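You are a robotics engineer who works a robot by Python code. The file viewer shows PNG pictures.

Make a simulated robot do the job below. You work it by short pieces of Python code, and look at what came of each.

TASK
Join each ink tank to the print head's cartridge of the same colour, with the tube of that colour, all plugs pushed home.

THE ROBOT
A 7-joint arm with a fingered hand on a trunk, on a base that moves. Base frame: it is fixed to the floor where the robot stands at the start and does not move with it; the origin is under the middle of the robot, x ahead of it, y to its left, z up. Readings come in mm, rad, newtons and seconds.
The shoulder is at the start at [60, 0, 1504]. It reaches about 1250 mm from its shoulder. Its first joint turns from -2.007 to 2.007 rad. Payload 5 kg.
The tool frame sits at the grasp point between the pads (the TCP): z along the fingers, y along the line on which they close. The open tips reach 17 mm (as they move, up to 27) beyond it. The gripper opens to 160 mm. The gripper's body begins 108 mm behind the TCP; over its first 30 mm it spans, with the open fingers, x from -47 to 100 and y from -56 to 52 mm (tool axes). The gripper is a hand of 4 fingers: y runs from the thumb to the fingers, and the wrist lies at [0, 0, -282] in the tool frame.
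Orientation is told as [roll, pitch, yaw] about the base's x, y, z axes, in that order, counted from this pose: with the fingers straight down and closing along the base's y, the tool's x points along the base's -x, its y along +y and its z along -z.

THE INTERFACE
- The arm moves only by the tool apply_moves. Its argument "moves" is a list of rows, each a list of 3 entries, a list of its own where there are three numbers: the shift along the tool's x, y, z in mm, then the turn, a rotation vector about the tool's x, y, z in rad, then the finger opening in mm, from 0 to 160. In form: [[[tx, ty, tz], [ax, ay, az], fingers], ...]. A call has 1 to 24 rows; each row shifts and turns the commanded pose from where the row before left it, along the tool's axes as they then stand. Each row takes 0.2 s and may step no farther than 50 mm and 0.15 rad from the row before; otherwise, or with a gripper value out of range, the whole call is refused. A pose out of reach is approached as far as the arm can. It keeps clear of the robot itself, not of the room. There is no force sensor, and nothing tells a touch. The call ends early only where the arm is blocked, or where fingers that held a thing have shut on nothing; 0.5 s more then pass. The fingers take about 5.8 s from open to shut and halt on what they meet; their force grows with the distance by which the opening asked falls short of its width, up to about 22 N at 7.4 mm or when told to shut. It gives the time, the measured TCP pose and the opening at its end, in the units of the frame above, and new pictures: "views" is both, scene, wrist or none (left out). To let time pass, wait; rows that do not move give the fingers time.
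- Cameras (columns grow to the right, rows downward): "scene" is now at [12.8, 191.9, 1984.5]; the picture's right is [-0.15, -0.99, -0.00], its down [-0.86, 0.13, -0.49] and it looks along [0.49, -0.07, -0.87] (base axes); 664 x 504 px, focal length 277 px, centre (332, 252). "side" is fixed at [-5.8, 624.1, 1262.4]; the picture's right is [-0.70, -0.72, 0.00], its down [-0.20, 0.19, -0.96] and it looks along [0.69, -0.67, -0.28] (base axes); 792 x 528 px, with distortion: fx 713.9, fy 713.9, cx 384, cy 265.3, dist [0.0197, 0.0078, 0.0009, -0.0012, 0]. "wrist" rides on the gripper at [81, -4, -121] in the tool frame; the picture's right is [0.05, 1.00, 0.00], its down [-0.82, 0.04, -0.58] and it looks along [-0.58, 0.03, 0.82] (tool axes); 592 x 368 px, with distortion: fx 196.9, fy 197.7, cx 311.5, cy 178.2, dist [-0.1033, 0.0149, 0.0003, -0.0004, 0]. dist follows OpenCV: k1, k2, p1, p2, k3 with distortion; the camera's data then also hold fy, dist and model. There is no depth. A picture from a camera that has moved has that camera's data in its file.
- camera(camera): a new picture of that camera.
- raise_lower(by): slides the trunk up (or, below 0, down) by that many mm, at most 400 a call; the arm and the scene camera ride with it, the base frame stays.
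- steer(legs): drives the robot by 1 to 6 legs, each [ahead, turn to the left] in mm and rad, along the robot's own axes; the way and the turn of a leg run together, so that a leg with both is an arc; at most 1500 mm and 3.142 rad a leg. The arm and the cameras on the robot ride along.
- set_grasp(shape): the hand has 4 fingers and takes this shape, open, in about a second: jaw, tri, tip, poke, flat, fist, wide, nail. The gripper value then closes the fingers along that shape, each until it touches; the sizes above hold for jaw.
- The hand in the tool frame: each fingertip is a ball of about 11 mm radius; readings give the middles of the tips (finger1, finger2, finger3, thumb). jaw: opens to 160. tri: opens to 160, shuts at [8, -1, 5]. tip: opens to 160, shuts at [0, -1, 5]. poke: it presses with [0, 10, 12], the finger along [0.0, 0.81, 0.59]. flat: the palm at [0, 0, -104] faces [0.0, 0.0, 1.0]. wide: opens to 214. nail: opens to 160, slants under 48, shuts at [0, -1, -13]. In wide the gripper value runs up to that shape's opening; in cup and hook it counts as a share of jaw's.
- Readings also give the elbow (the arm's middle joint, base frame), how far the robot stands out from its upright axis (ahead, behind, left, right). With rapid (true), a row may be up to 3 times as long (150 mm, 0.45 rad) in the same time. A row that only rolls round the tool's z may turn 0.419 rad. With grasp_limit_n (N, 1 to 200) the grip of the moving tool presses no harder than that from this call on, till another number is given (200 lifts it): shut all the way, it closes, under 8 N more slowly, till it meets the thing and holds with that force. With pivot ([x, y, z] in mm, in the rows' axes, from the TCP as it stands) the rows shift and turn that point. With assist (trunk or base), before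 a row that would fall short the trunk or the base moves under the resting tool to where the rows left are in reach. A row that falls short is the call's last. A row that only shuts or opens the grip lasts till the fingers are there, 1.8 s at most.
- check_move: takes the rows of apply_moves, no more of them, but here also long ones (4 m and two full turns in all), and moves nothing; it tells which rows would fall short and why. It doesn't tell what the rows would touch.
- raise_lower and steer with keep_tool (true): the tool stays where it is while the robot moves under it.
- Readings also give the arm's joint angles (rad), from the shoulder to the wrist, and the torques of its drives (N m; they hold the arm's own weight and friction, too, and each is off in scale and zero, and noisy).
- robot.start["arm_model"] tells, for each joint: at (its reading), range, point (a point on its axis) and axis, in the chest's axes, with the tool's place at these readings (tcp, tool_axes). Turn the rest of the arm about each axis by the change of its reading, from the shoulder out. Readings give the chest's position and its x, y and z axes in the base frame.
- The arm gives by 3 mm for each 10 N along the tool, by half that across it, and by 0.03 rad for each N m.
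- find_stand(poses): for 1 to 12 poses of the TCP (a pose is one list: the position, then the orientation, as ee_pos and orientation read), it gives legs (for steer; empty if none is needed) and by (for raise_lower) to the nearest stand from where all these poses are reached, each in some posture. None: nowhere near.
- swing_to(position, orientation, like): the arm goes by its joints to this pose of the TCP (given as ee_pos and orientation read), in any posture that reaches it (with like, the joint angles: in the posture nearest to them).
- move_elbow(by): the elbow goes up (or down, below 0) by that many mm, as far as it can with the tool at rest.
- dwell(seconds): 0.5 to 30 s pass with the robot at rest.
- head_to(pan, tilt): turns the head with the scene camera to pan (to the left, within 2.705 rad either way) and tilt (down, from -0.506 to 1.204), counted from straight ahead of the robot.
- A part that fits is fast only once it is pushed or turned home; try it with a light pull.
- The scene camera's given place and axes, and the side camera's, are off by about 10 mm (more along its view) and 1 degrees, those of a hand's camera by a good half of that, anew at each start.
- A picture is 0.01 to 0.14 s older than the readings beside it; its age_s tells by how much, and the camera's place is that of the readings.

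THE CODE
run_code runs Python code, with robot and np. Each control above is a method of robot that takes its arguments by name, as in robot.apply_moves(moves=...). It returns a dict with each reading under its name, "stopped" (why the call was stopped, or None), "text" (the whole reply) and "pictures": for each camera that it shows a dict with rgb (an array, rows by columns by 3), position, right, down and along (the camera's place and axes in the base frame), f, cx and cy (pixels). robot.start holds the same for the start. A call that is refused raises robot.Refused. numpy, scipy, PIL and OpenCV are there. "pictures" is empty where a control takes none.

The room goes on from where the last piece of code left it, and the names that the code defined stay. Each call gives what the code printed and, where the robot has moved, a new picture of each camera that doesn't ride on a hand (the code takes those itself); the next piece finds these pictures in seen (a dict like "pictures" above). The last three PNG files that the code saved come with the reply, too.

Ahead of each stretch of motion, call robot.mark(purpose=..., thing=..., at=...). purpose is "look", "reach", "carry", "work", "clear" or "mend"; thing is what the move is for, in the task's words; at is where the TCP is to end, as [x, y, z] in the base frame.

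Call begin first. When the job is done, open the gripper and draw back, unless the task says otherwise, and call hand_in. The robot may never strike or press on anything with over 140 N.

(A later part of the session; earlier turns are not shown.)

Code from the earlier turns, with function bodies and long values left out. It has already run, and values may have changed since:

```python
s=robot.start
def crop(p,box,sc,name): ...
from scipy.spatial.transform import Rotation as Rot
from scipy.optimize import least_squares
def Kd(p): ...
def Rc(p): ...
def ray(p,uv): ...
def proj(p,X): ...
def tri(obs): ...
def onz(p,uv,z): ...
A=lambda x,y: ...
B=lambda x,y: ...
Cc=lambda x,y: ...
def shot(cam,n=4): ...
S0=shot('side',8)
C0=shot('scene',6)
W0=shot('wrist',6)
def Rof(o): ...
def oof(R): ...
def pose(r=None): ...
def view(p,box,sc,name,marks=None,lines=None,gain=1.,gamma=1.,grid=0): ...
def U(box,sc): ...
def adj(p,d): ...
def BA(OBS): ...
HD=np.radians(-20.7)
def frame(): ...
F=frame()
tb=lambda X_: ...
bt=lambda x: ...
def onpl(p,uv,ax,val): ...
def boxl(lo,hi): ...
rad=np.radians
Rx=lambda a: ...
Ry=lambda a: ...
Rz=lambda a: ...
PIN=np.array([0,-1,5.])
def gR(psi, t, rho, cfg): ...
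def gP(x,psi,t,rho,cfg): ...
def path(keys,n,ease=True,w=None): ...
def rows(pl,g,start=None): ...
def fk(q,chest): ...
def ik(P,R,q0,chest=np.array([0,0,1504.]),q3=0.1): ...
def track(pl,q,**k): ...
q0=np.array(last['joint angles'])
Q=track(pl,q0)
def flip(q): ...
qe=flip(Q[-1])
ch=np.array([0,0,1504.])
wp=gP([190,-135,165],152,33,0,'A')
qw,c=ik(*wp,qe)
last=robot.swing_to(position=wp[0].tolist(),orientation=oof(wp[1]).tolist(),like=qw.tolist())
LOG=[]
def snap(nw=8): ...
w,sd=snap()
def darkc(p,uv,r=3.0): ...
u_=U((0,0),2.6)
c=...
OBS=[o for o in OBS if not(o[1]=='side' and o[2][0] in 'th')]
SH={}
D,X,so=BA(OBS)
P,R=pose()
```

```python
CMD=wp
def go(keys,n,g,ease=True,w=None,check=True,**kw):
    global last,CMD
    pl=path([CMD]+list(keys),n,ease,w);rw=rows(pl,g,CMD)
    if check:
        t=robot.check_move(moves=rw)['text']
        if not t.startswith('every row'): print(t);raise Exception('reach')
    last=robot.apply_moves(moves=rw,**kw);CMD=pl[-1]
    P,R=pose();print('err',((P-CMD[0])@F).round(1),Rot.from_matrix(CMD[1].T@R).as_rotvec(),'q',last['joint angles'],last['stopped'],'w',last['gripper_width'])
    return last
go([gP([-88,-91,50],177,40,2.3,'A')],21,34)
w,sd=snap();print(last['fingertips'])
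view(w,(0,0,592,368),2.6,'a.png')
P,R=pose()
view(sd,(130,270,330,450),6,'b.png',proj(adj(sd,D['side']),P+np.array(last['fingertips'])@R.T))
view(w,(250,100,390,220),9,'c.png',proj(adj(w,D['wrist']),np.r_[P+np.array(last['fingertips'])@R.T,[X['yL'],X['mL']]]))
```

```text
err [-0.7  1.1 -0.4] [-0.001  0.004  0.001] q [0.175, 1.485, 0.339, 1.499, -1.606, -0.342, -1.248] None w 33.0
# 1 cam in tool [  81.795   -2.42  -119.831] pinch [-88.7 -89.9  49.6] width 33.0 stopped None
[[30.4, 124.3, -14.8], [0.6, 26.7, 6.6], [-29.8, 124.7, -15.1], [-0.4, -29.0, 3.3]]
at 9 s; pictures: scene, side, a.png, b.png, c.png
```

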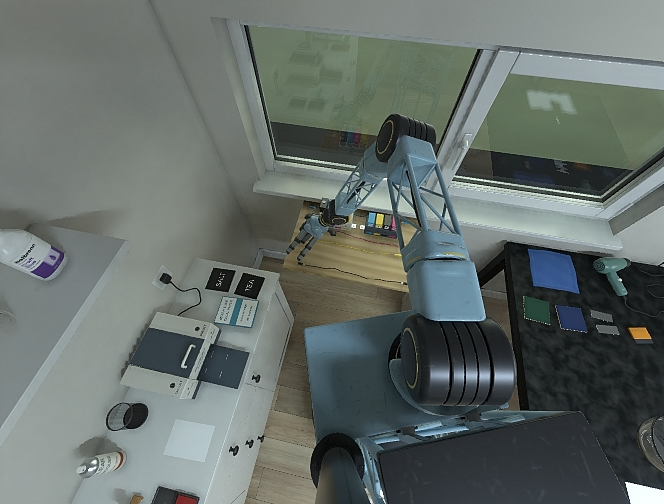

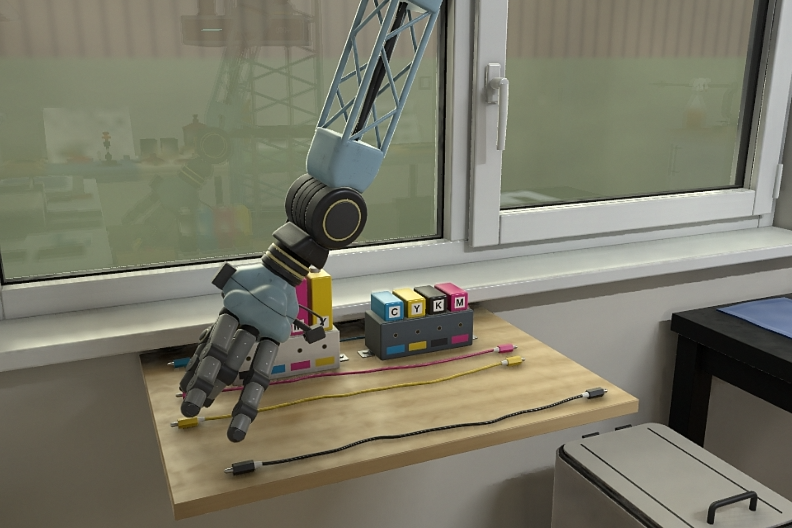

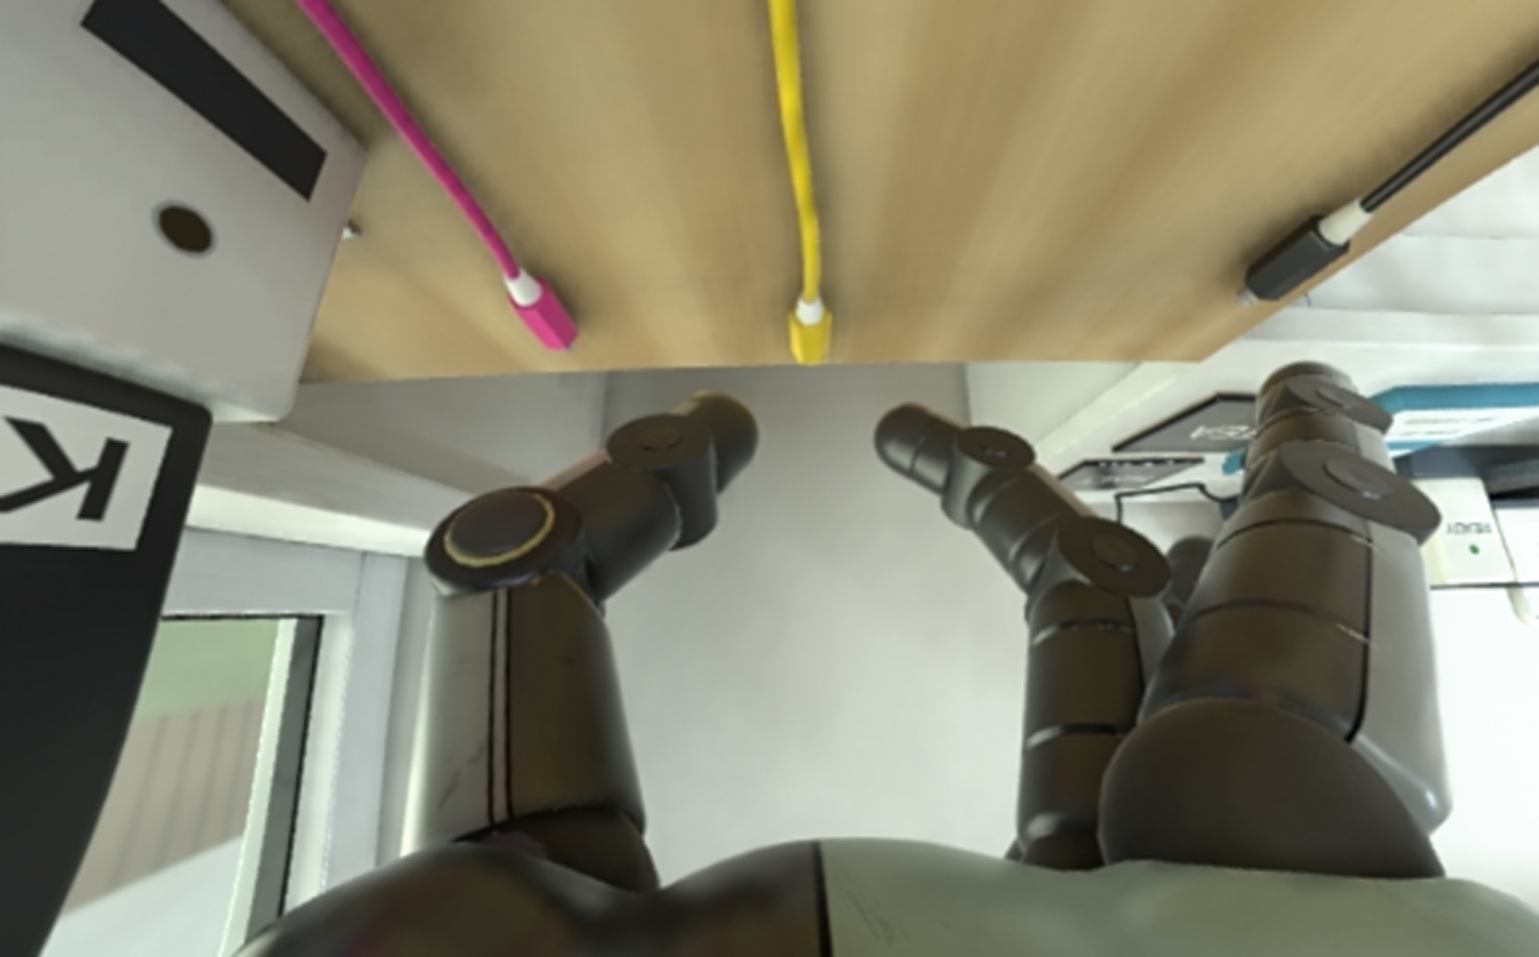

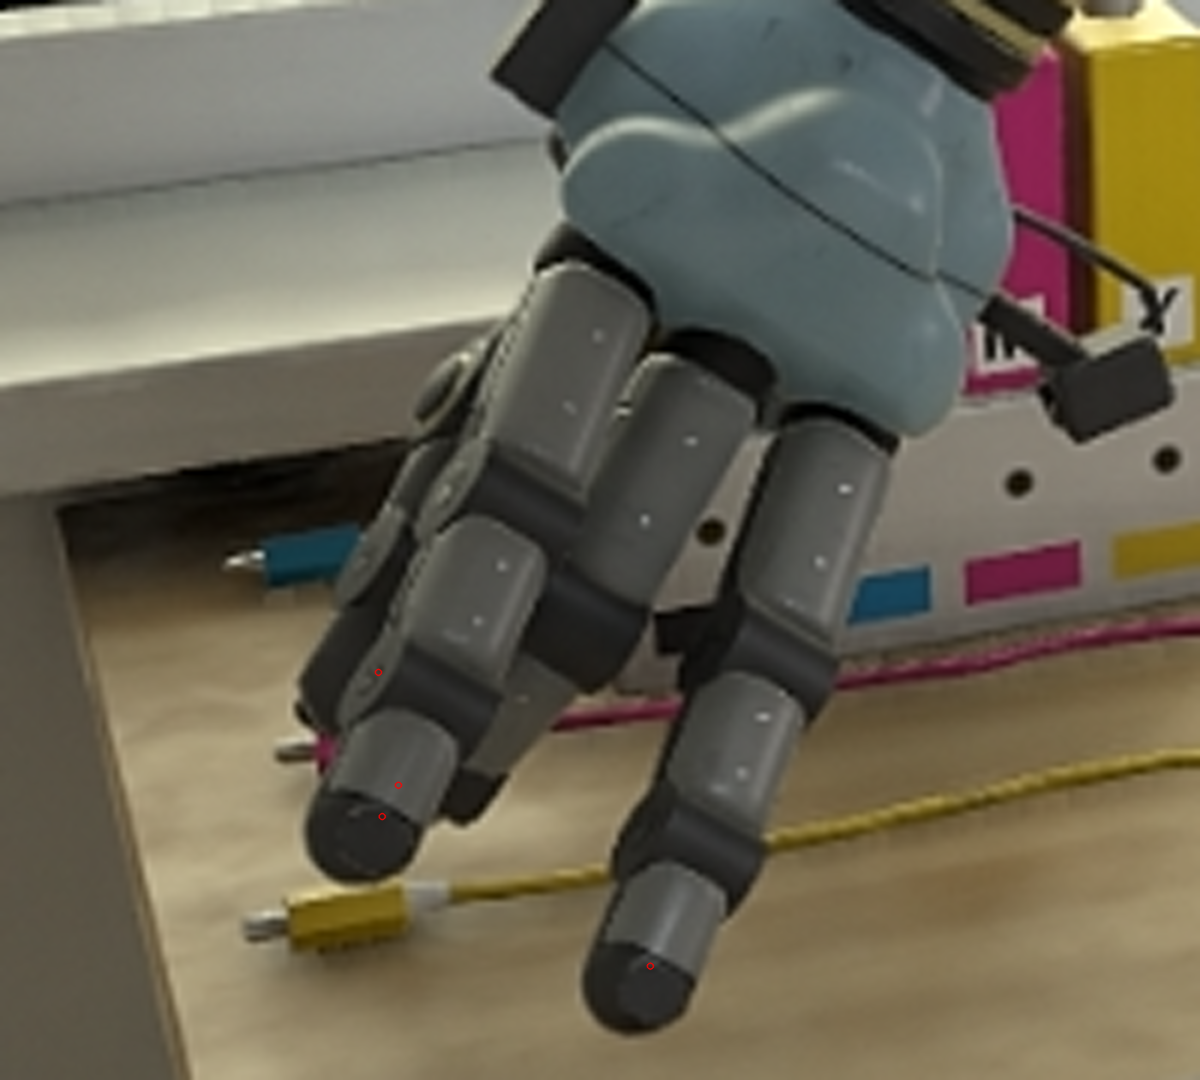

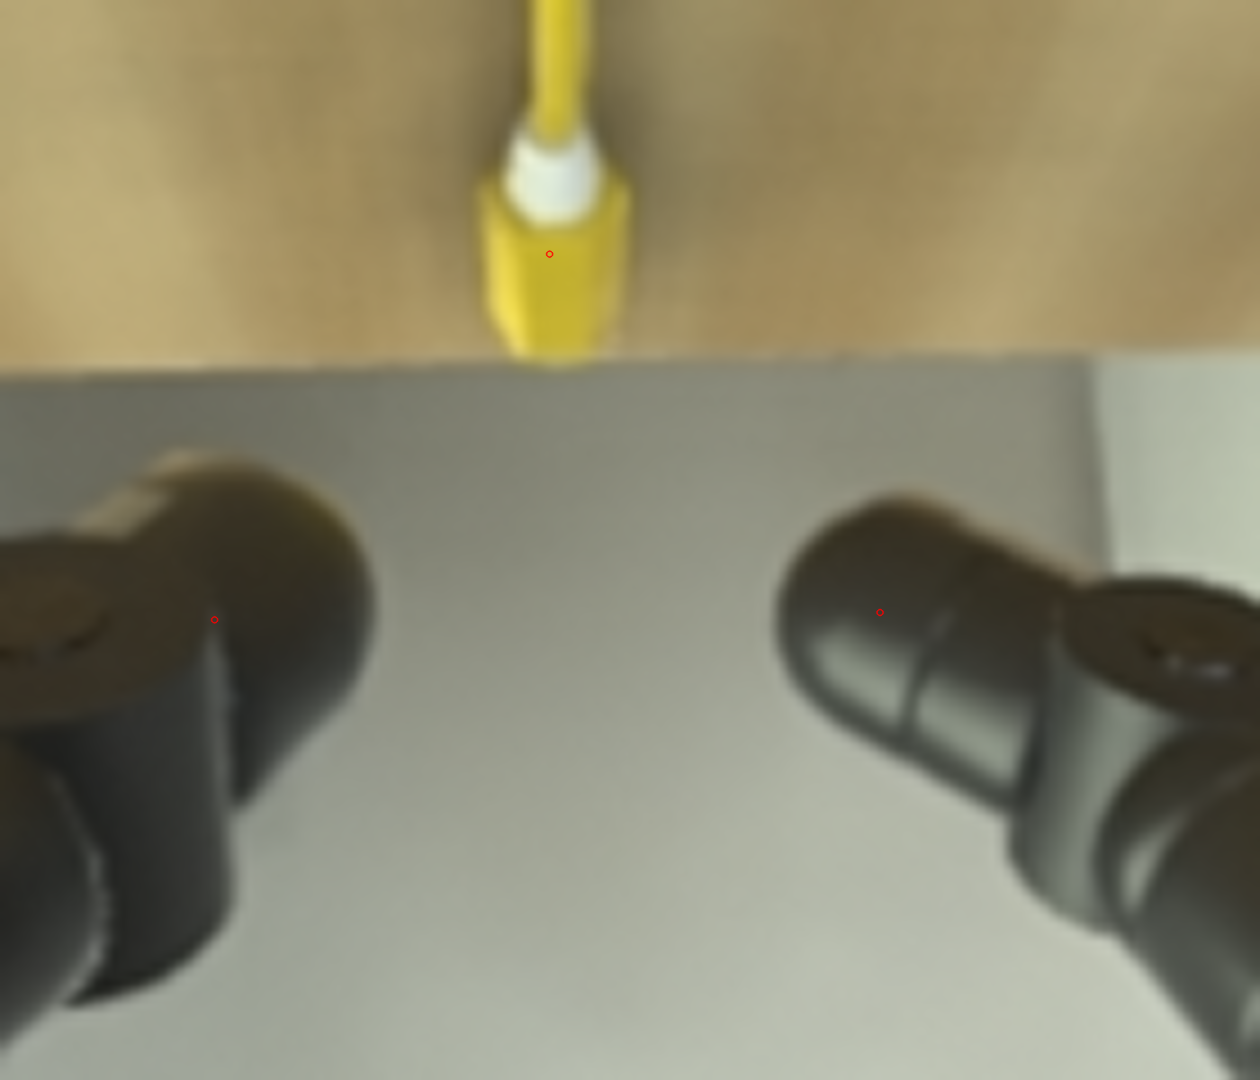

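```python
PIN=np.array([0,0,5.])
W0['r']=S0['r']={k:v for k,v in s.items() if k!='pictures'}
TC0=np.array([82.3,-2.8,-120.5]);RC0=Rot.from_rotvec([-0.490,-0.467,1.466]).as_matrix()
def fkp(r):
    c=np.array(r['chest position']);p,Rr,_=fk(np.array(r['joint angles']),np.zeros(3));Ac=np.array(r['chest axes']).T
    return c+Ac@p,Ac@Rr
def best(w):
    r=w['r'];P1,R1=pose(r);P2,R2=fkp(r);R3=Rc(w)@RC0.T;P3=w['position']-R3@TC0
    return (P1+P2+P3)/3,Rot.from_matrix([R1,R2,R3]).mean([1,2,2]).as_matrix()
for ww in [W0]+[l[0] for l in LOG]:
    r=ww['r'];P,R=best(ww);R3=Rc(ww)@RC0.T
    for p,Rr in (pose(r),fkp(r),(ww['position']-R3@TC0,R3)): print((p-P).round(1),Rot.from_matrix(R.T@Rr).as_rotvec(),end=' | ')
    print()
def wcam(P,R,he):
    q={k:W0[k] for k in('f','fy','cx','cy','dist')}
    q['position']=P+R@(TC0+he[:3]);q['right'],q['down'],q['along']=(R@RC0@Rot.from_rotvec(he[3:]).as_matrix()).T
    return q
VIEWS=[W0,LOG[0][0],LOG[1][0]]
# observations: (cam, view index, name or tool point, uv, sigma)
OB=[]
for p,c,n,uv,sg in OBS:
    vi=[i for i,v in enumerate(VIEWS) if v is p];vi=vi[0] if vi else 0
    if n.startswith('f0_'): n=np.array([[30,90.7,6.4],[0,90.7,6.4],[-30,90.7,6.4],[0,-92.6,3.7]][int(n[-1])])
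    OB.append((c,vi,n,uv,sg))
OB.append(('side',0,'hM',SH['hM'],.3))
f1=np.array([30,124.2,-14.5]);f3=np.array([-30,124.2,-14.5])
f=U((360,140),6);OB+=[('side',1,f3,f(164,925),.5),('side',1,f1,f(434,1093),.5),('side',1,np.array([0,90.5,6.3]),f(250,1037),.7)]
f=U((130,270),6);OB+=[('side',2,f3,f(363,827),.5),('side',2,f1,f(638,977),.5)]
f=U((250,100),9);OB+=[('wrist',2,np.array([0,-29.6,3.8]),f(227,603),.7),('wrist',2,np.array([0,27.5,6.2]),f(903,620),.7),('wrist',2,'yL',f(556,252),.7)]
OB+=[('wrist',2,'tK',darkc(w,u_(184,229),14),.5),('wrist',2,'mL',u_(544,316),1),('wrist',2,'kL',u_(1296,260),1),('wrist',2,'cornerL',u_(1203,360),1.5)]
SOCK={'tK':(0,0),'tC':(0,1),'tM':(0,2),'tY':(0,3),'hC':(1,0),'hY':(1,1),'hK':(1,2),'hM':(1,3)}
def sockpos(g,n):
    a,i=SOCK[n];uu=a*g[5]+i*g[4];return bt([g[0]+uu,g[1]+uu*g[3]+a*g[6],g[2]])
def BA2():
    names=sorted({o[2] for o in OB if isinstance(o[2],str) and o[2] not in SOCK});nv=len(VIEWS);BP=[best(v) for v in VIEWS]
    sig=np.array([7,7,14,.014,.014,.014]*2+[4,4,5,.008,.008,.008]+[30,30,30,.05,1,10,1]+[.7,.7,.7,.002,.002,.002]*nv)
    x0=np.r_[np.zeros(18),[0,0,41,0,38.2,231,0],np.zeros(6*nv)];m=len(x0)
    groups={}
    for o in OB: groups.setdefault((o[0],o[1] if o[0]=='wrist' else 0),[]).append(o)
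    def un(x):
        XX={n:x[m+3*i:m+3*i+3] for i,n in enumerate(names)};XX.update({n:sockpos(x[18:25],n) for n in SOCK})
        PS=[(BP[i][0]+x[25+6*i:28+6*i],BP[i][1]@Rot.from_rotvec(x[28+6*i:31+6*i]).as_matrix()) for i in range(nv)]
        return XX,PS
    def f(x,rep=False):
        XX,PS=un(x);r=[(x[:m]-x0)/sig]
        for (c,vi),l in groups.items():
            q=adj(S0,x[:6]) if c=='side' else adj(C0,x[6:12]) if c=='scene' else wcam(*PS[vi],x[12:18])
            e=proj(q,[XX[o[2]] if isinstance(o[2],str) else PS[o[1]][0]+PS[o[1]][1]@o[2] for o in l])-np.array([o[3] for o in l])
            sg=np.array([o[4] for o in l])[:,None];r.append((e/sg).ravel())
            if rep:
                for o,ee in zip(l,e):
                    if np.abs(ee).max()>1.7*o[4]: print('  res',o[:3],ee)
        z=np.array([XX[n][2] for n in ['kR','yR','mR','cR','kL','yL','mL','cL']]);r.append((z-z.mean())/.3)
        return np.concatenate(r)
    so=least_squares(f,np.r_[x0,np.ravel([X[n] for n in names])],x_scale=np.r_[sig,np.ones(3*len(names))*5])
    f(so.x,True);print('cost',so.cost,len(so.fun)-len(so.x))
    sd_=np.sqrt(np.diag(np.linalg.inv(so.jac.T@so.jac)))
    print('he',so.x[12:18],sd_[12:18],'\ngeom',so.x[18:25],sd_[18:25],'\nside',so.x[:6])
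    return (so.x,)+un(so.x)
xs,X,PS=BA2();HE=xs[12:18];Sa=adj(S0,xs[:6]);Ca=adj(C0,xs[6:12])
for k,v in X.items(): print(k,tb(v).round(1))
print(xs[25:25+18].reshape(-1,6));print(tb(PS[2][0]+PS[2][1]@PIN),tb(CMD[0]+CMD[1]@PIN))
```

```text
[-0.1  0.7 -0. ] [ 0.     0.001 -0.001] | [ 0.5 -0.5  0.5] [ 0.    -0.001  0.   ] | [-0.4 -0.2 -0.5] [-0.001  0.     0.   ] | 
[ 0.4  0.5 -0.1] [-0.002 -0.001 -0.   ] | [ 0.7 -0.6  0.2] [ 0.002 -0.     0.   ] | [-1.1  0.1 -0.1] [-0.001  0.001  0.   ] | 
[-0.2 -0.9  0.5] [-0.002 -0.    -0.001] | [ 0.1  1.  -0.7] [ 0.001 -0.001  0.   ] | [ 0.  -0.1  0.2] [0.    0.001 0.   ] | 
  res ('wrist', 0, 'cornerR') [0.432 1.205]
cost 20.07438949045931 135
he [-2.076 -2.653 -1.111 -0.002 -0.003  0.007] [0.46  0.507 0.471 0.002 0.002 0.002] 
geom [  1.941   3.421  43.601  -0.004  38.107 230.483  -0.173] [0.862 0.929 0.743 0.004 0.146 0.572 0.77 ] 
side [ 6.089  1.644 -2.93   0.006 -0.016  0.003]
cL [-79.  109.4  10.3]
cR [409.  108.7  10.3]
capC [ 40.2  38.6 157.6]
capK [  2.3  37.2 157.7]
capM [ 78.6  38.5 157.3]
capY [116.9  38.9 157. ]
cornerL [-135.6 -254.6    2.5]
cornerR [ 488.7 -254.1   -0.2]
kL [ -56.2 -224.5   10.3]
kR [ 432.6 -229.5   10.2]
mL [-81.5  -6.6  10.2]
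mR [405.7 -42.2  10.3]
scr1 [-35.6  35.   10. ]
scr2 [153.5  36.5   8.4]
scr3 [196.7  37.5   7.5]
yL [-98.3 -88.8  10.3]
yR [390.4 -90.4  10.3]
tK [ 1.9  3.4 43.6]
tC [40.   3.3 43.6]
tM [78.2  3.1 43.6]
tY [116.3   3.   43.6]
hC [232.4   2.4  43.6]
hY [270.5   2.2  43.6]
hK [308.6   2.1  43.6]
hM [346.7   1.9  43.6]
[[ 0.225 -0.049  0.471 -0.    -0.001  0.   ]
 [-0.43   0.494 -0.893 -0.     0.001  0.   ]
 [ 0.246 -0.418  0.458 -0.     0.     0.   ]]
[-89.334 -90.642  49.582] [-88.052 -91.998  50.04 ]
at 9 s; pictures: none, as the robot has not moved
```

```python
O=X['tK']-[0,0,40];HD=HD-0.004;F=frame()
PL,BL,CL,PR=9.5,24.,9.,7.
def plugR(psi,pitch=0,roll=0): return F@Rz(psi)@Ry(-pitch)@Rx(roll)
def plugl(c,Rp,full=True):   # c: middle of the body
    L=[];an=rad(np.arange(7)*60.)
    ring=lambda a,r,an:np.c_[np.full(len(an),a),r*np.cos(an),r*np.sin(an)]
    h0,h1=ring(BL/2,PR,an),ring(-BL/2,PR,an);L+=[h0,h1]+[np.array([h0[i],h1[i]]) for i in range(6)]
    a2=np.linspace(0,2*np.pi,20)
    if full: L+=[ring(BL/2+PL,2,a2),ring(-BL/2,4.5,a2),ring(-BL/2-CL,3,a2)]
    return [c+l@Rp.T for l in L]
def ov(p,L): return [proj(p,l) for l in L]
def withimg(cam,p): q=dict(cam);q['rgbf']=p['rgbf'];q['rgb']=p['rgb'];return q
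wc=withimg(wcam(*PS[2],HE),w)
L=plugl(X['yL'],plugR(177))+plugl(X['mL'],plugR(171.5))+plugl(X['kL'],plugR(178.5))
view(wc,(180,90,340,150),10,'a.png',lines=ov(wc,L))
view(Sa,(160,380,290,490),10,'b.png',lines=ov(Sa,L))
for a,b in [((173,428),(551,449)),((138,549),(548,390))]:
    x,e=tri([(wc,u_(*a)),(Sa,A(*b))]);print(tb(x),e)
for k in ('yL','mL','kL','cL','yR','mR','kR','cR'):print(k,tb(X[k]))
print(onpl(wc,u_(366,150),1,0),[onpl(Sa,A(*q),1,0).round(1) for q in[(505,484),(1048,408),(515,677),(1049,588)]])
# finger joints in the tool frame
wt=wcam(np.zeros(3),np.eye(3),HE)
def onx(uv,x):
    o,v=ray(wt,uv);return o+v*(x-o[0])/v[0]
print('thumb',onx(u_(660,440),15),onx(u_(500,530),17),'finger',onx(u_(993,445),12),onx(u_(1112,551),13))
```

```text
[-9.396  4.508 68.563] [0.5, 0.5]
[-9.322  4.005 86.798] [0.4, 0.4]
yL [-99.875 -92.647   6.731]
mL [-83.4   -10.381   6.643]
kL [ -57.258 -228.158    6.679]
cL [-81.39  105.605   6.693]
yR [388.817 -92.288   6.702]
mR [403.891 -44.      6.66 ]
kR [ 431.572 -231.241    6.635]
cR [406.673 106.911   6.673]
[-22.074   0.      1.981] [array([-23.7,   0. ,  62.5]), array([138.7,   0. ,  60.2]), array([-24.6,   0. ,   3.1]), array([137.6,   0. ,   1.9])]
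thumb [ 15.    -37.724 -22.079] [ 17.    -58.667 -56.27 ] finger [ 12.     43.927 -14.018] [ 13.     56.938 -52.457]
at 9 s; pictures: a.png, b.png
```

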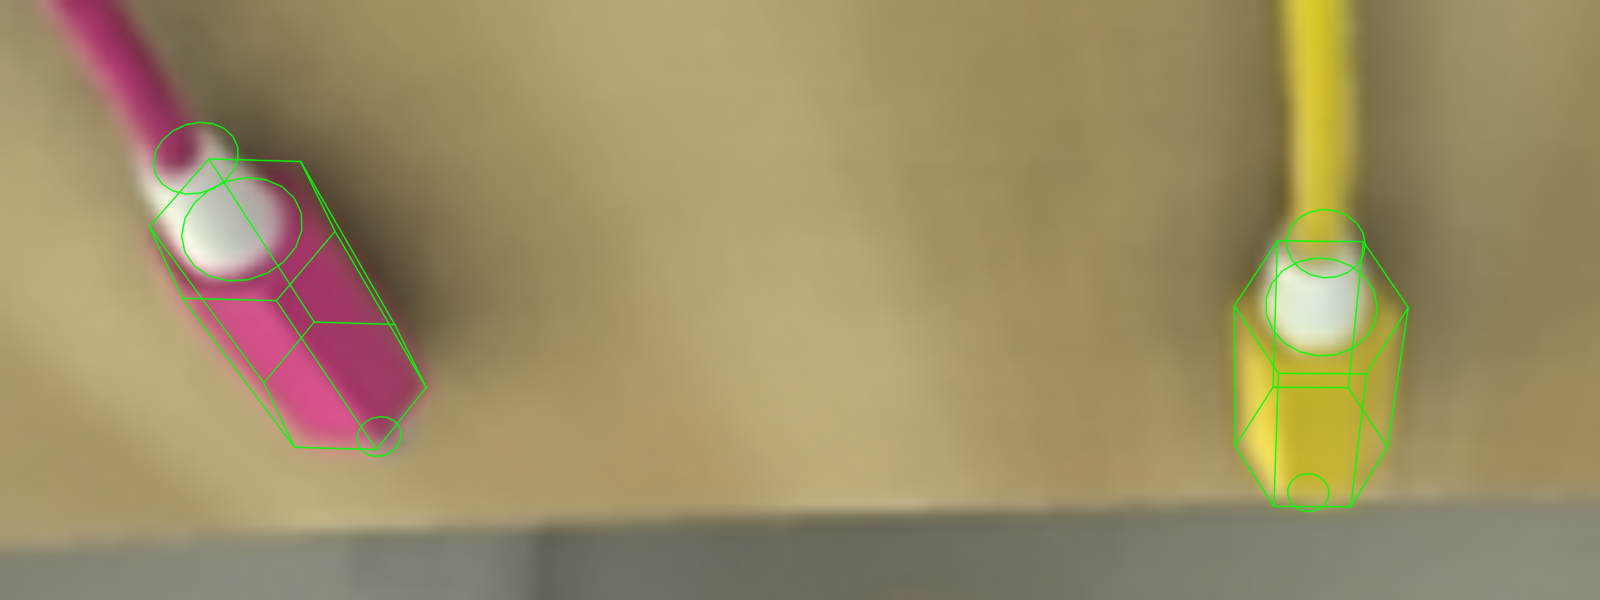

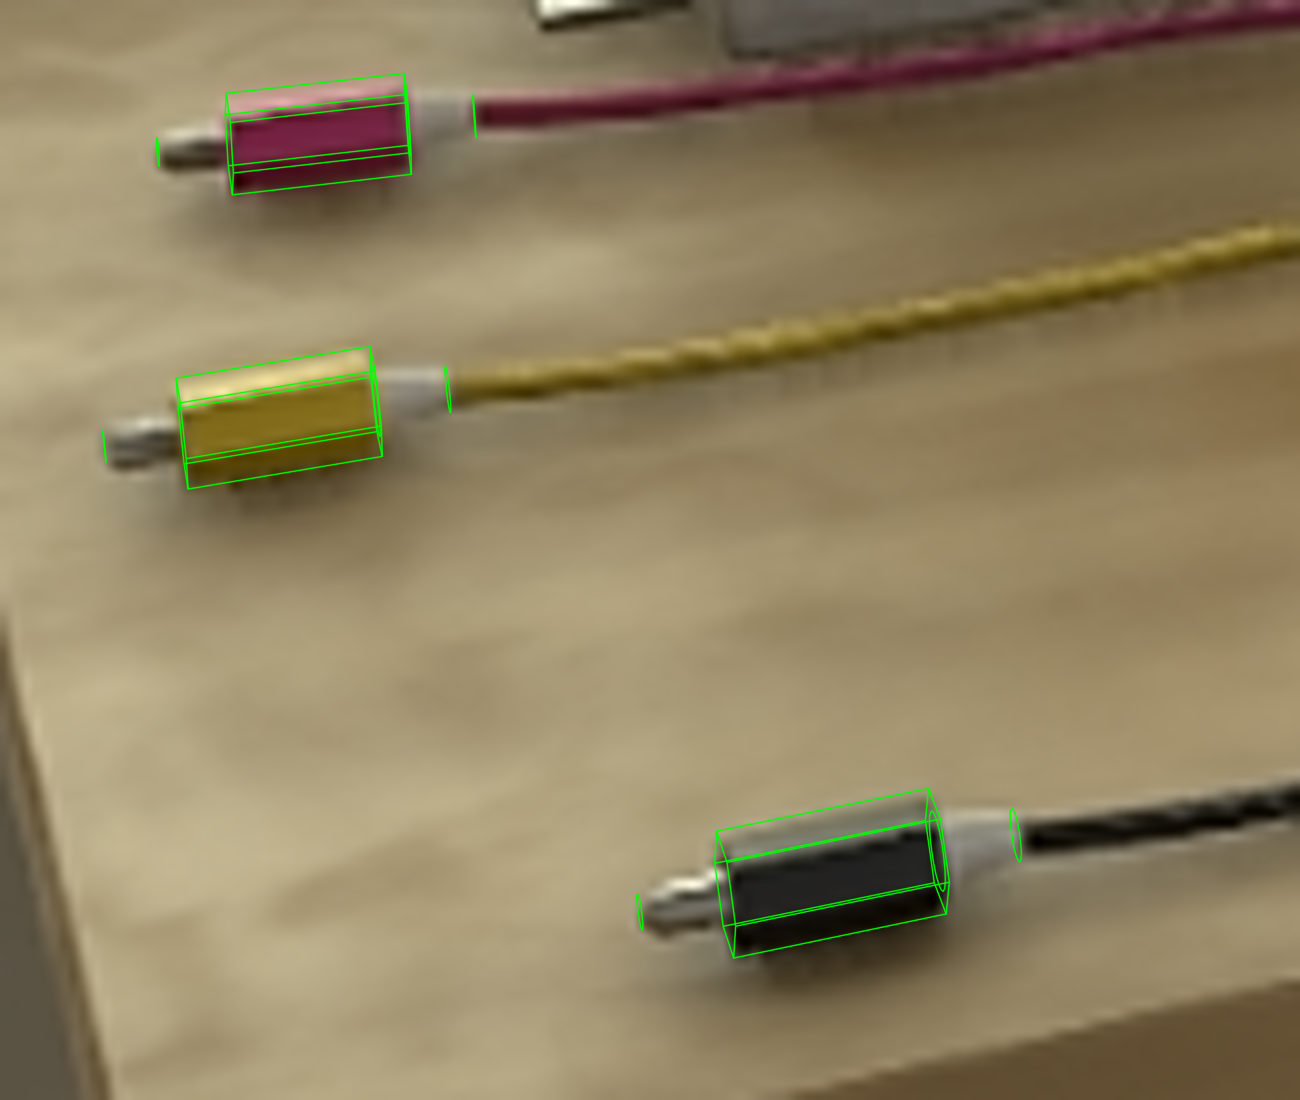

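```python
PR=6.8
go([gP([-94.5,-93.5,11.5],177,38,1.2,'A')],6,22)
w,sd=snap();print(last['fingertips'],last['joint torques'])
def now(w):
    P,R=best(w);print('best pinch',tb(P+R@PIN).round(1),'cmd',tb(CMD[0]+CMD[1]@PIN).round(1));return P,R,withimg(wcam(P,R,HE),w)
P,R,wc=now(w)
L=plugl(X['yL'],plugR(177))
view(wc,(260,115,370,205),12,'a.png',lines=ov(wc,L))
view(withimg(Sa,sd),(130,330,300,490),6,'b.png',lines=ov(Sa,L))
```

```text
err [1.  1.7 3. ] [-0.007  0.003  0.005] q [0.14, 1.532, 0.319, 1.436, -1.606, -0.323, -1.234] None w 22.4
# 2 cam in tool [  79.858   -2.05  -120.998] pinch [-93.5 -91.8  14.5] width 22.4 stopped None
[[30.0, 127.1, -17.1], [-0.2, 20.9, 5.5], [-29.8, 124.7, -15.1], [0.1, -22.3, 3.2]] [1.85, -41.34, 6.48, -1.58, -1.14, 0.19, -0.58]
best pinch [-94.7 -92.1  15.1] cmd [-94.5 -93.5  11.5]
at 10 s; pictures: scene, side, a.png, b.png
```

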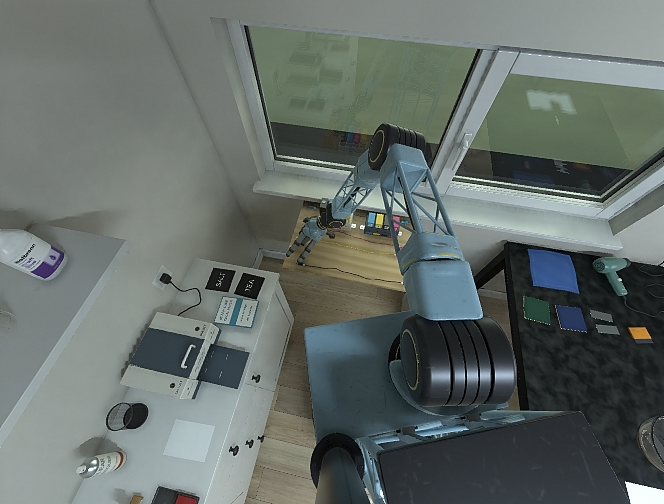

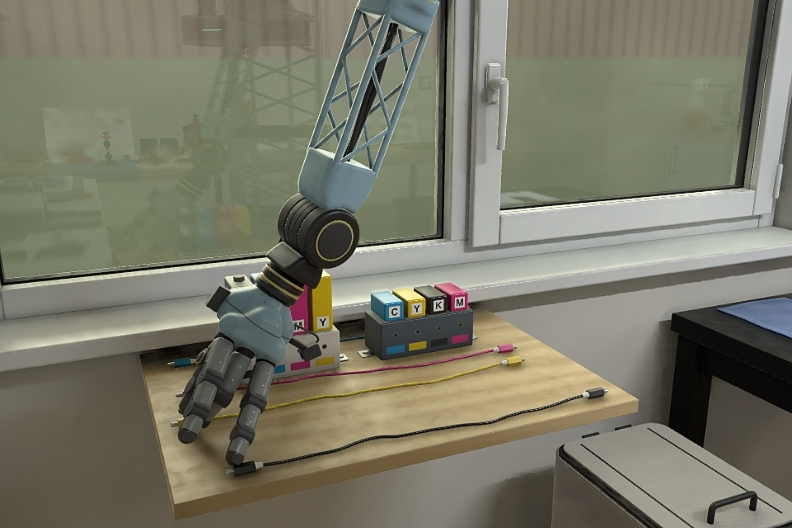

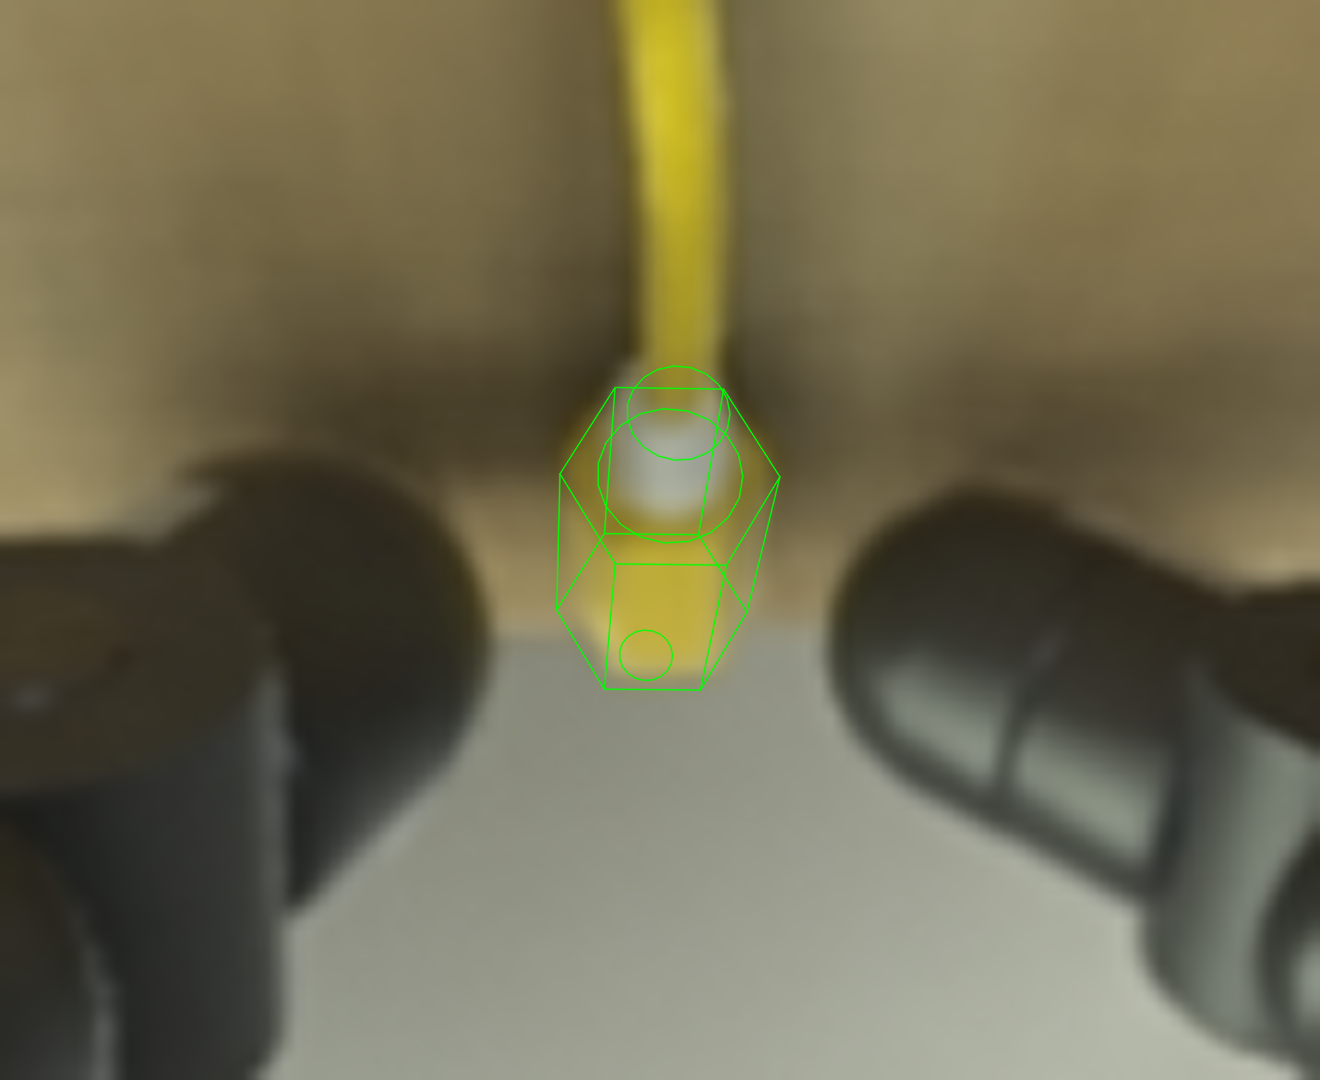

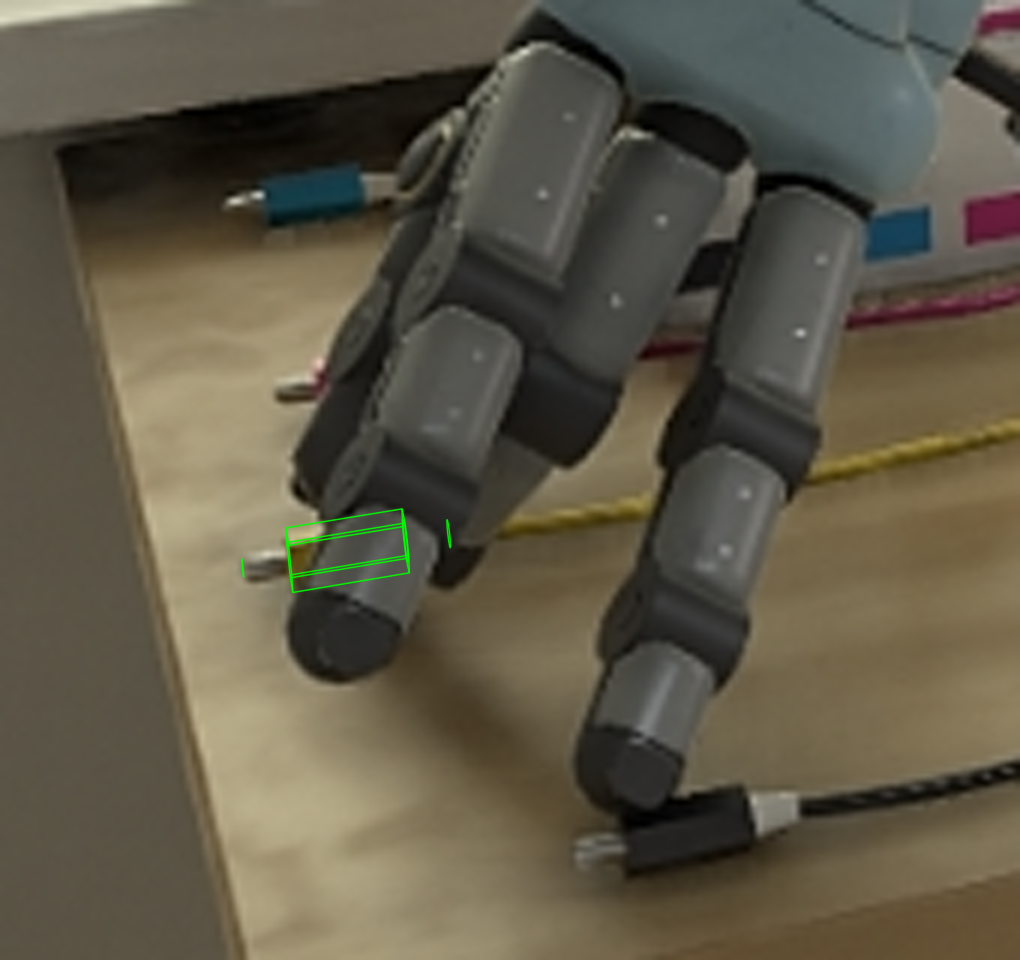

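```python
def grip(g,n=1,**kw):
    global last
    last=robot.apply_moves(moves=[[[0,0,0],[0,0,0],g]]*n,**kw);print('w',last['gripper_width'],last['stopped'],last['fingertips'],last['joint torques'])
print(LOG[1][0]['r']['joint torques'])
grip(0,grasp_limit_n=12)
w,sd=snap();P,R,wc=now(w)
view(wc,(260,115,370,205),12,'a.png',gain=1.3,gamma=.8)
```

```text
[3.92, -49.12, 10.33, -3.61, -0.69, -1.51, -0.33]
w 1.3 None [[30.4, 124.3, -14.7], [-0.1, 8.9, 6.2], [-30.3, 115.1, -7.2], [-0.1, -15.8, 3.6]] [2.03, -40.58, 7.44, -1.29, -0.98, 0.15, -0.86]
# 3 cam in tool [  82.333   -3.948 -120.21 ] pinch [-94.4 -93.8  17.4] width 1.3 stopped None
best pinch [-94.6 -93.2  16.5] cmd [-94.5 -93.5  11.5]
at 13 s; pictures: scene, side, a.png
```

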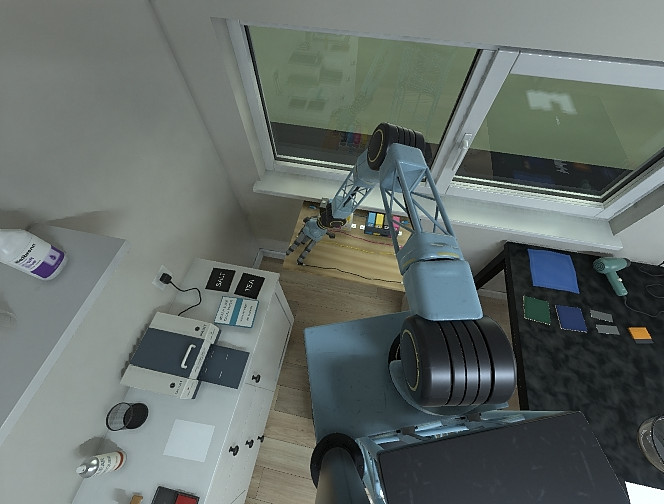

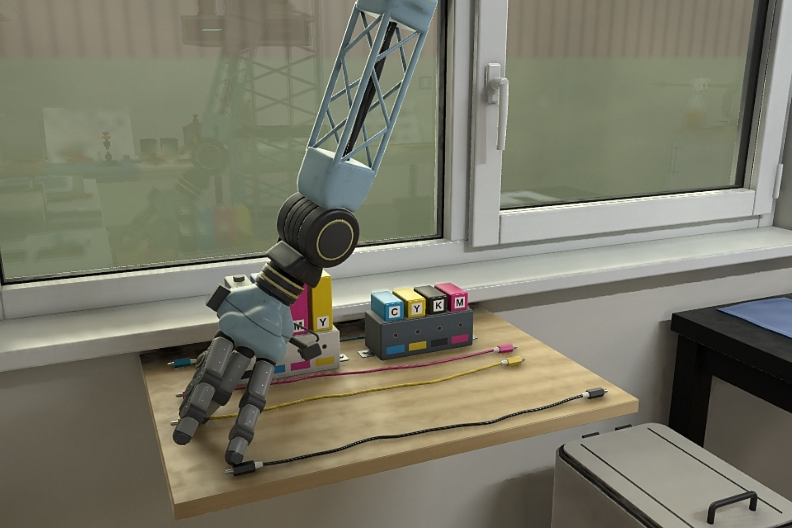

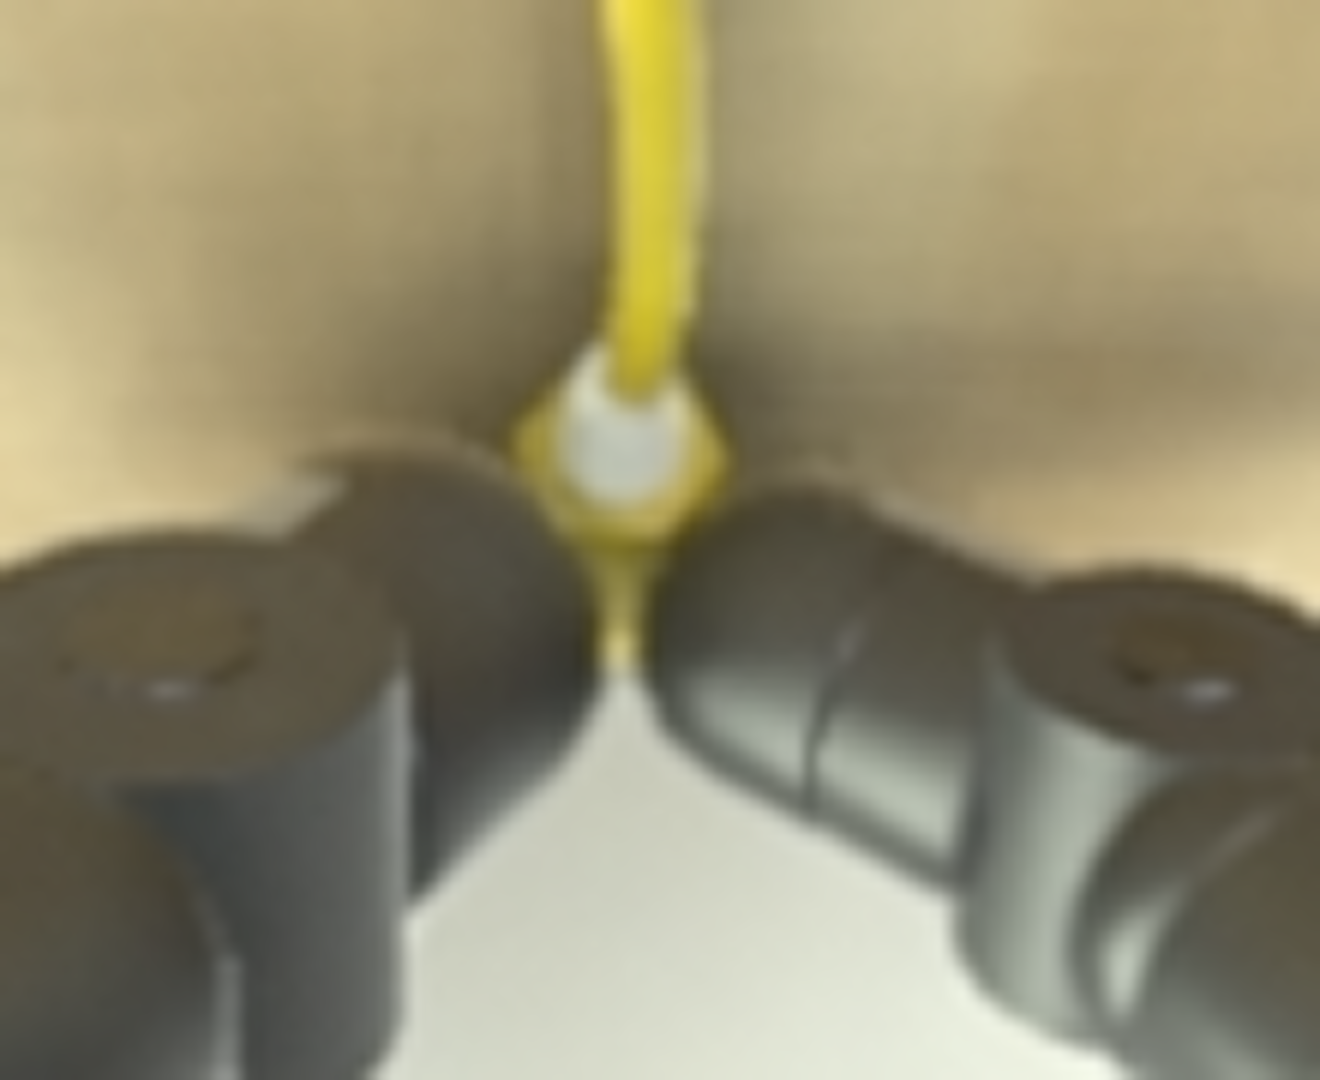

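```python
robot.mark(purpose='carry',thing='yellow tube, left plug',at=bt([-94.5,-93.5,24]).tolist())
go([gP([-94.5,-93.5,24],177,38,1.2,'A')],3,0)
w,sd=snap();P,R,wc=now(w);print(last['fingertips'],last['joint torques'])
view(wc,(260,115,370,205),12,'a.png',gain=1.3,gamma=.8,lines=ov(wc,L))
view(withimg(Sa,sd),(130,330,300,490),6,'b.png',lines=ov(Sa,L))
```

```text
err [ 0.  -0.3 -0.6] [ 0.001  0.001 -0.   ] q [0.161, 1.524, 0.346, 1.457, -1.588, -0.3, -1.274] None w 0.0
# 4 cam in tool [  81.359   -3.604 -121.471] pinch [-94.5 -93.8  23.4] width 0.0 stopped None
best pinch [-94.9 -93.5  24. ] cmd [-94.5 -93.5  24. ]
[[29.8, 114.8, -6.7], [-0.2, 6.4, 4.7], [-29.9, 110.7, -4.2], [0.7, -13.4, 4.0]] [3.85, -47.73, 10.42, -2.9, -0.62, -1.32, -0.35]
at 14 s; pictures: scene, side, a.png, b.png
```

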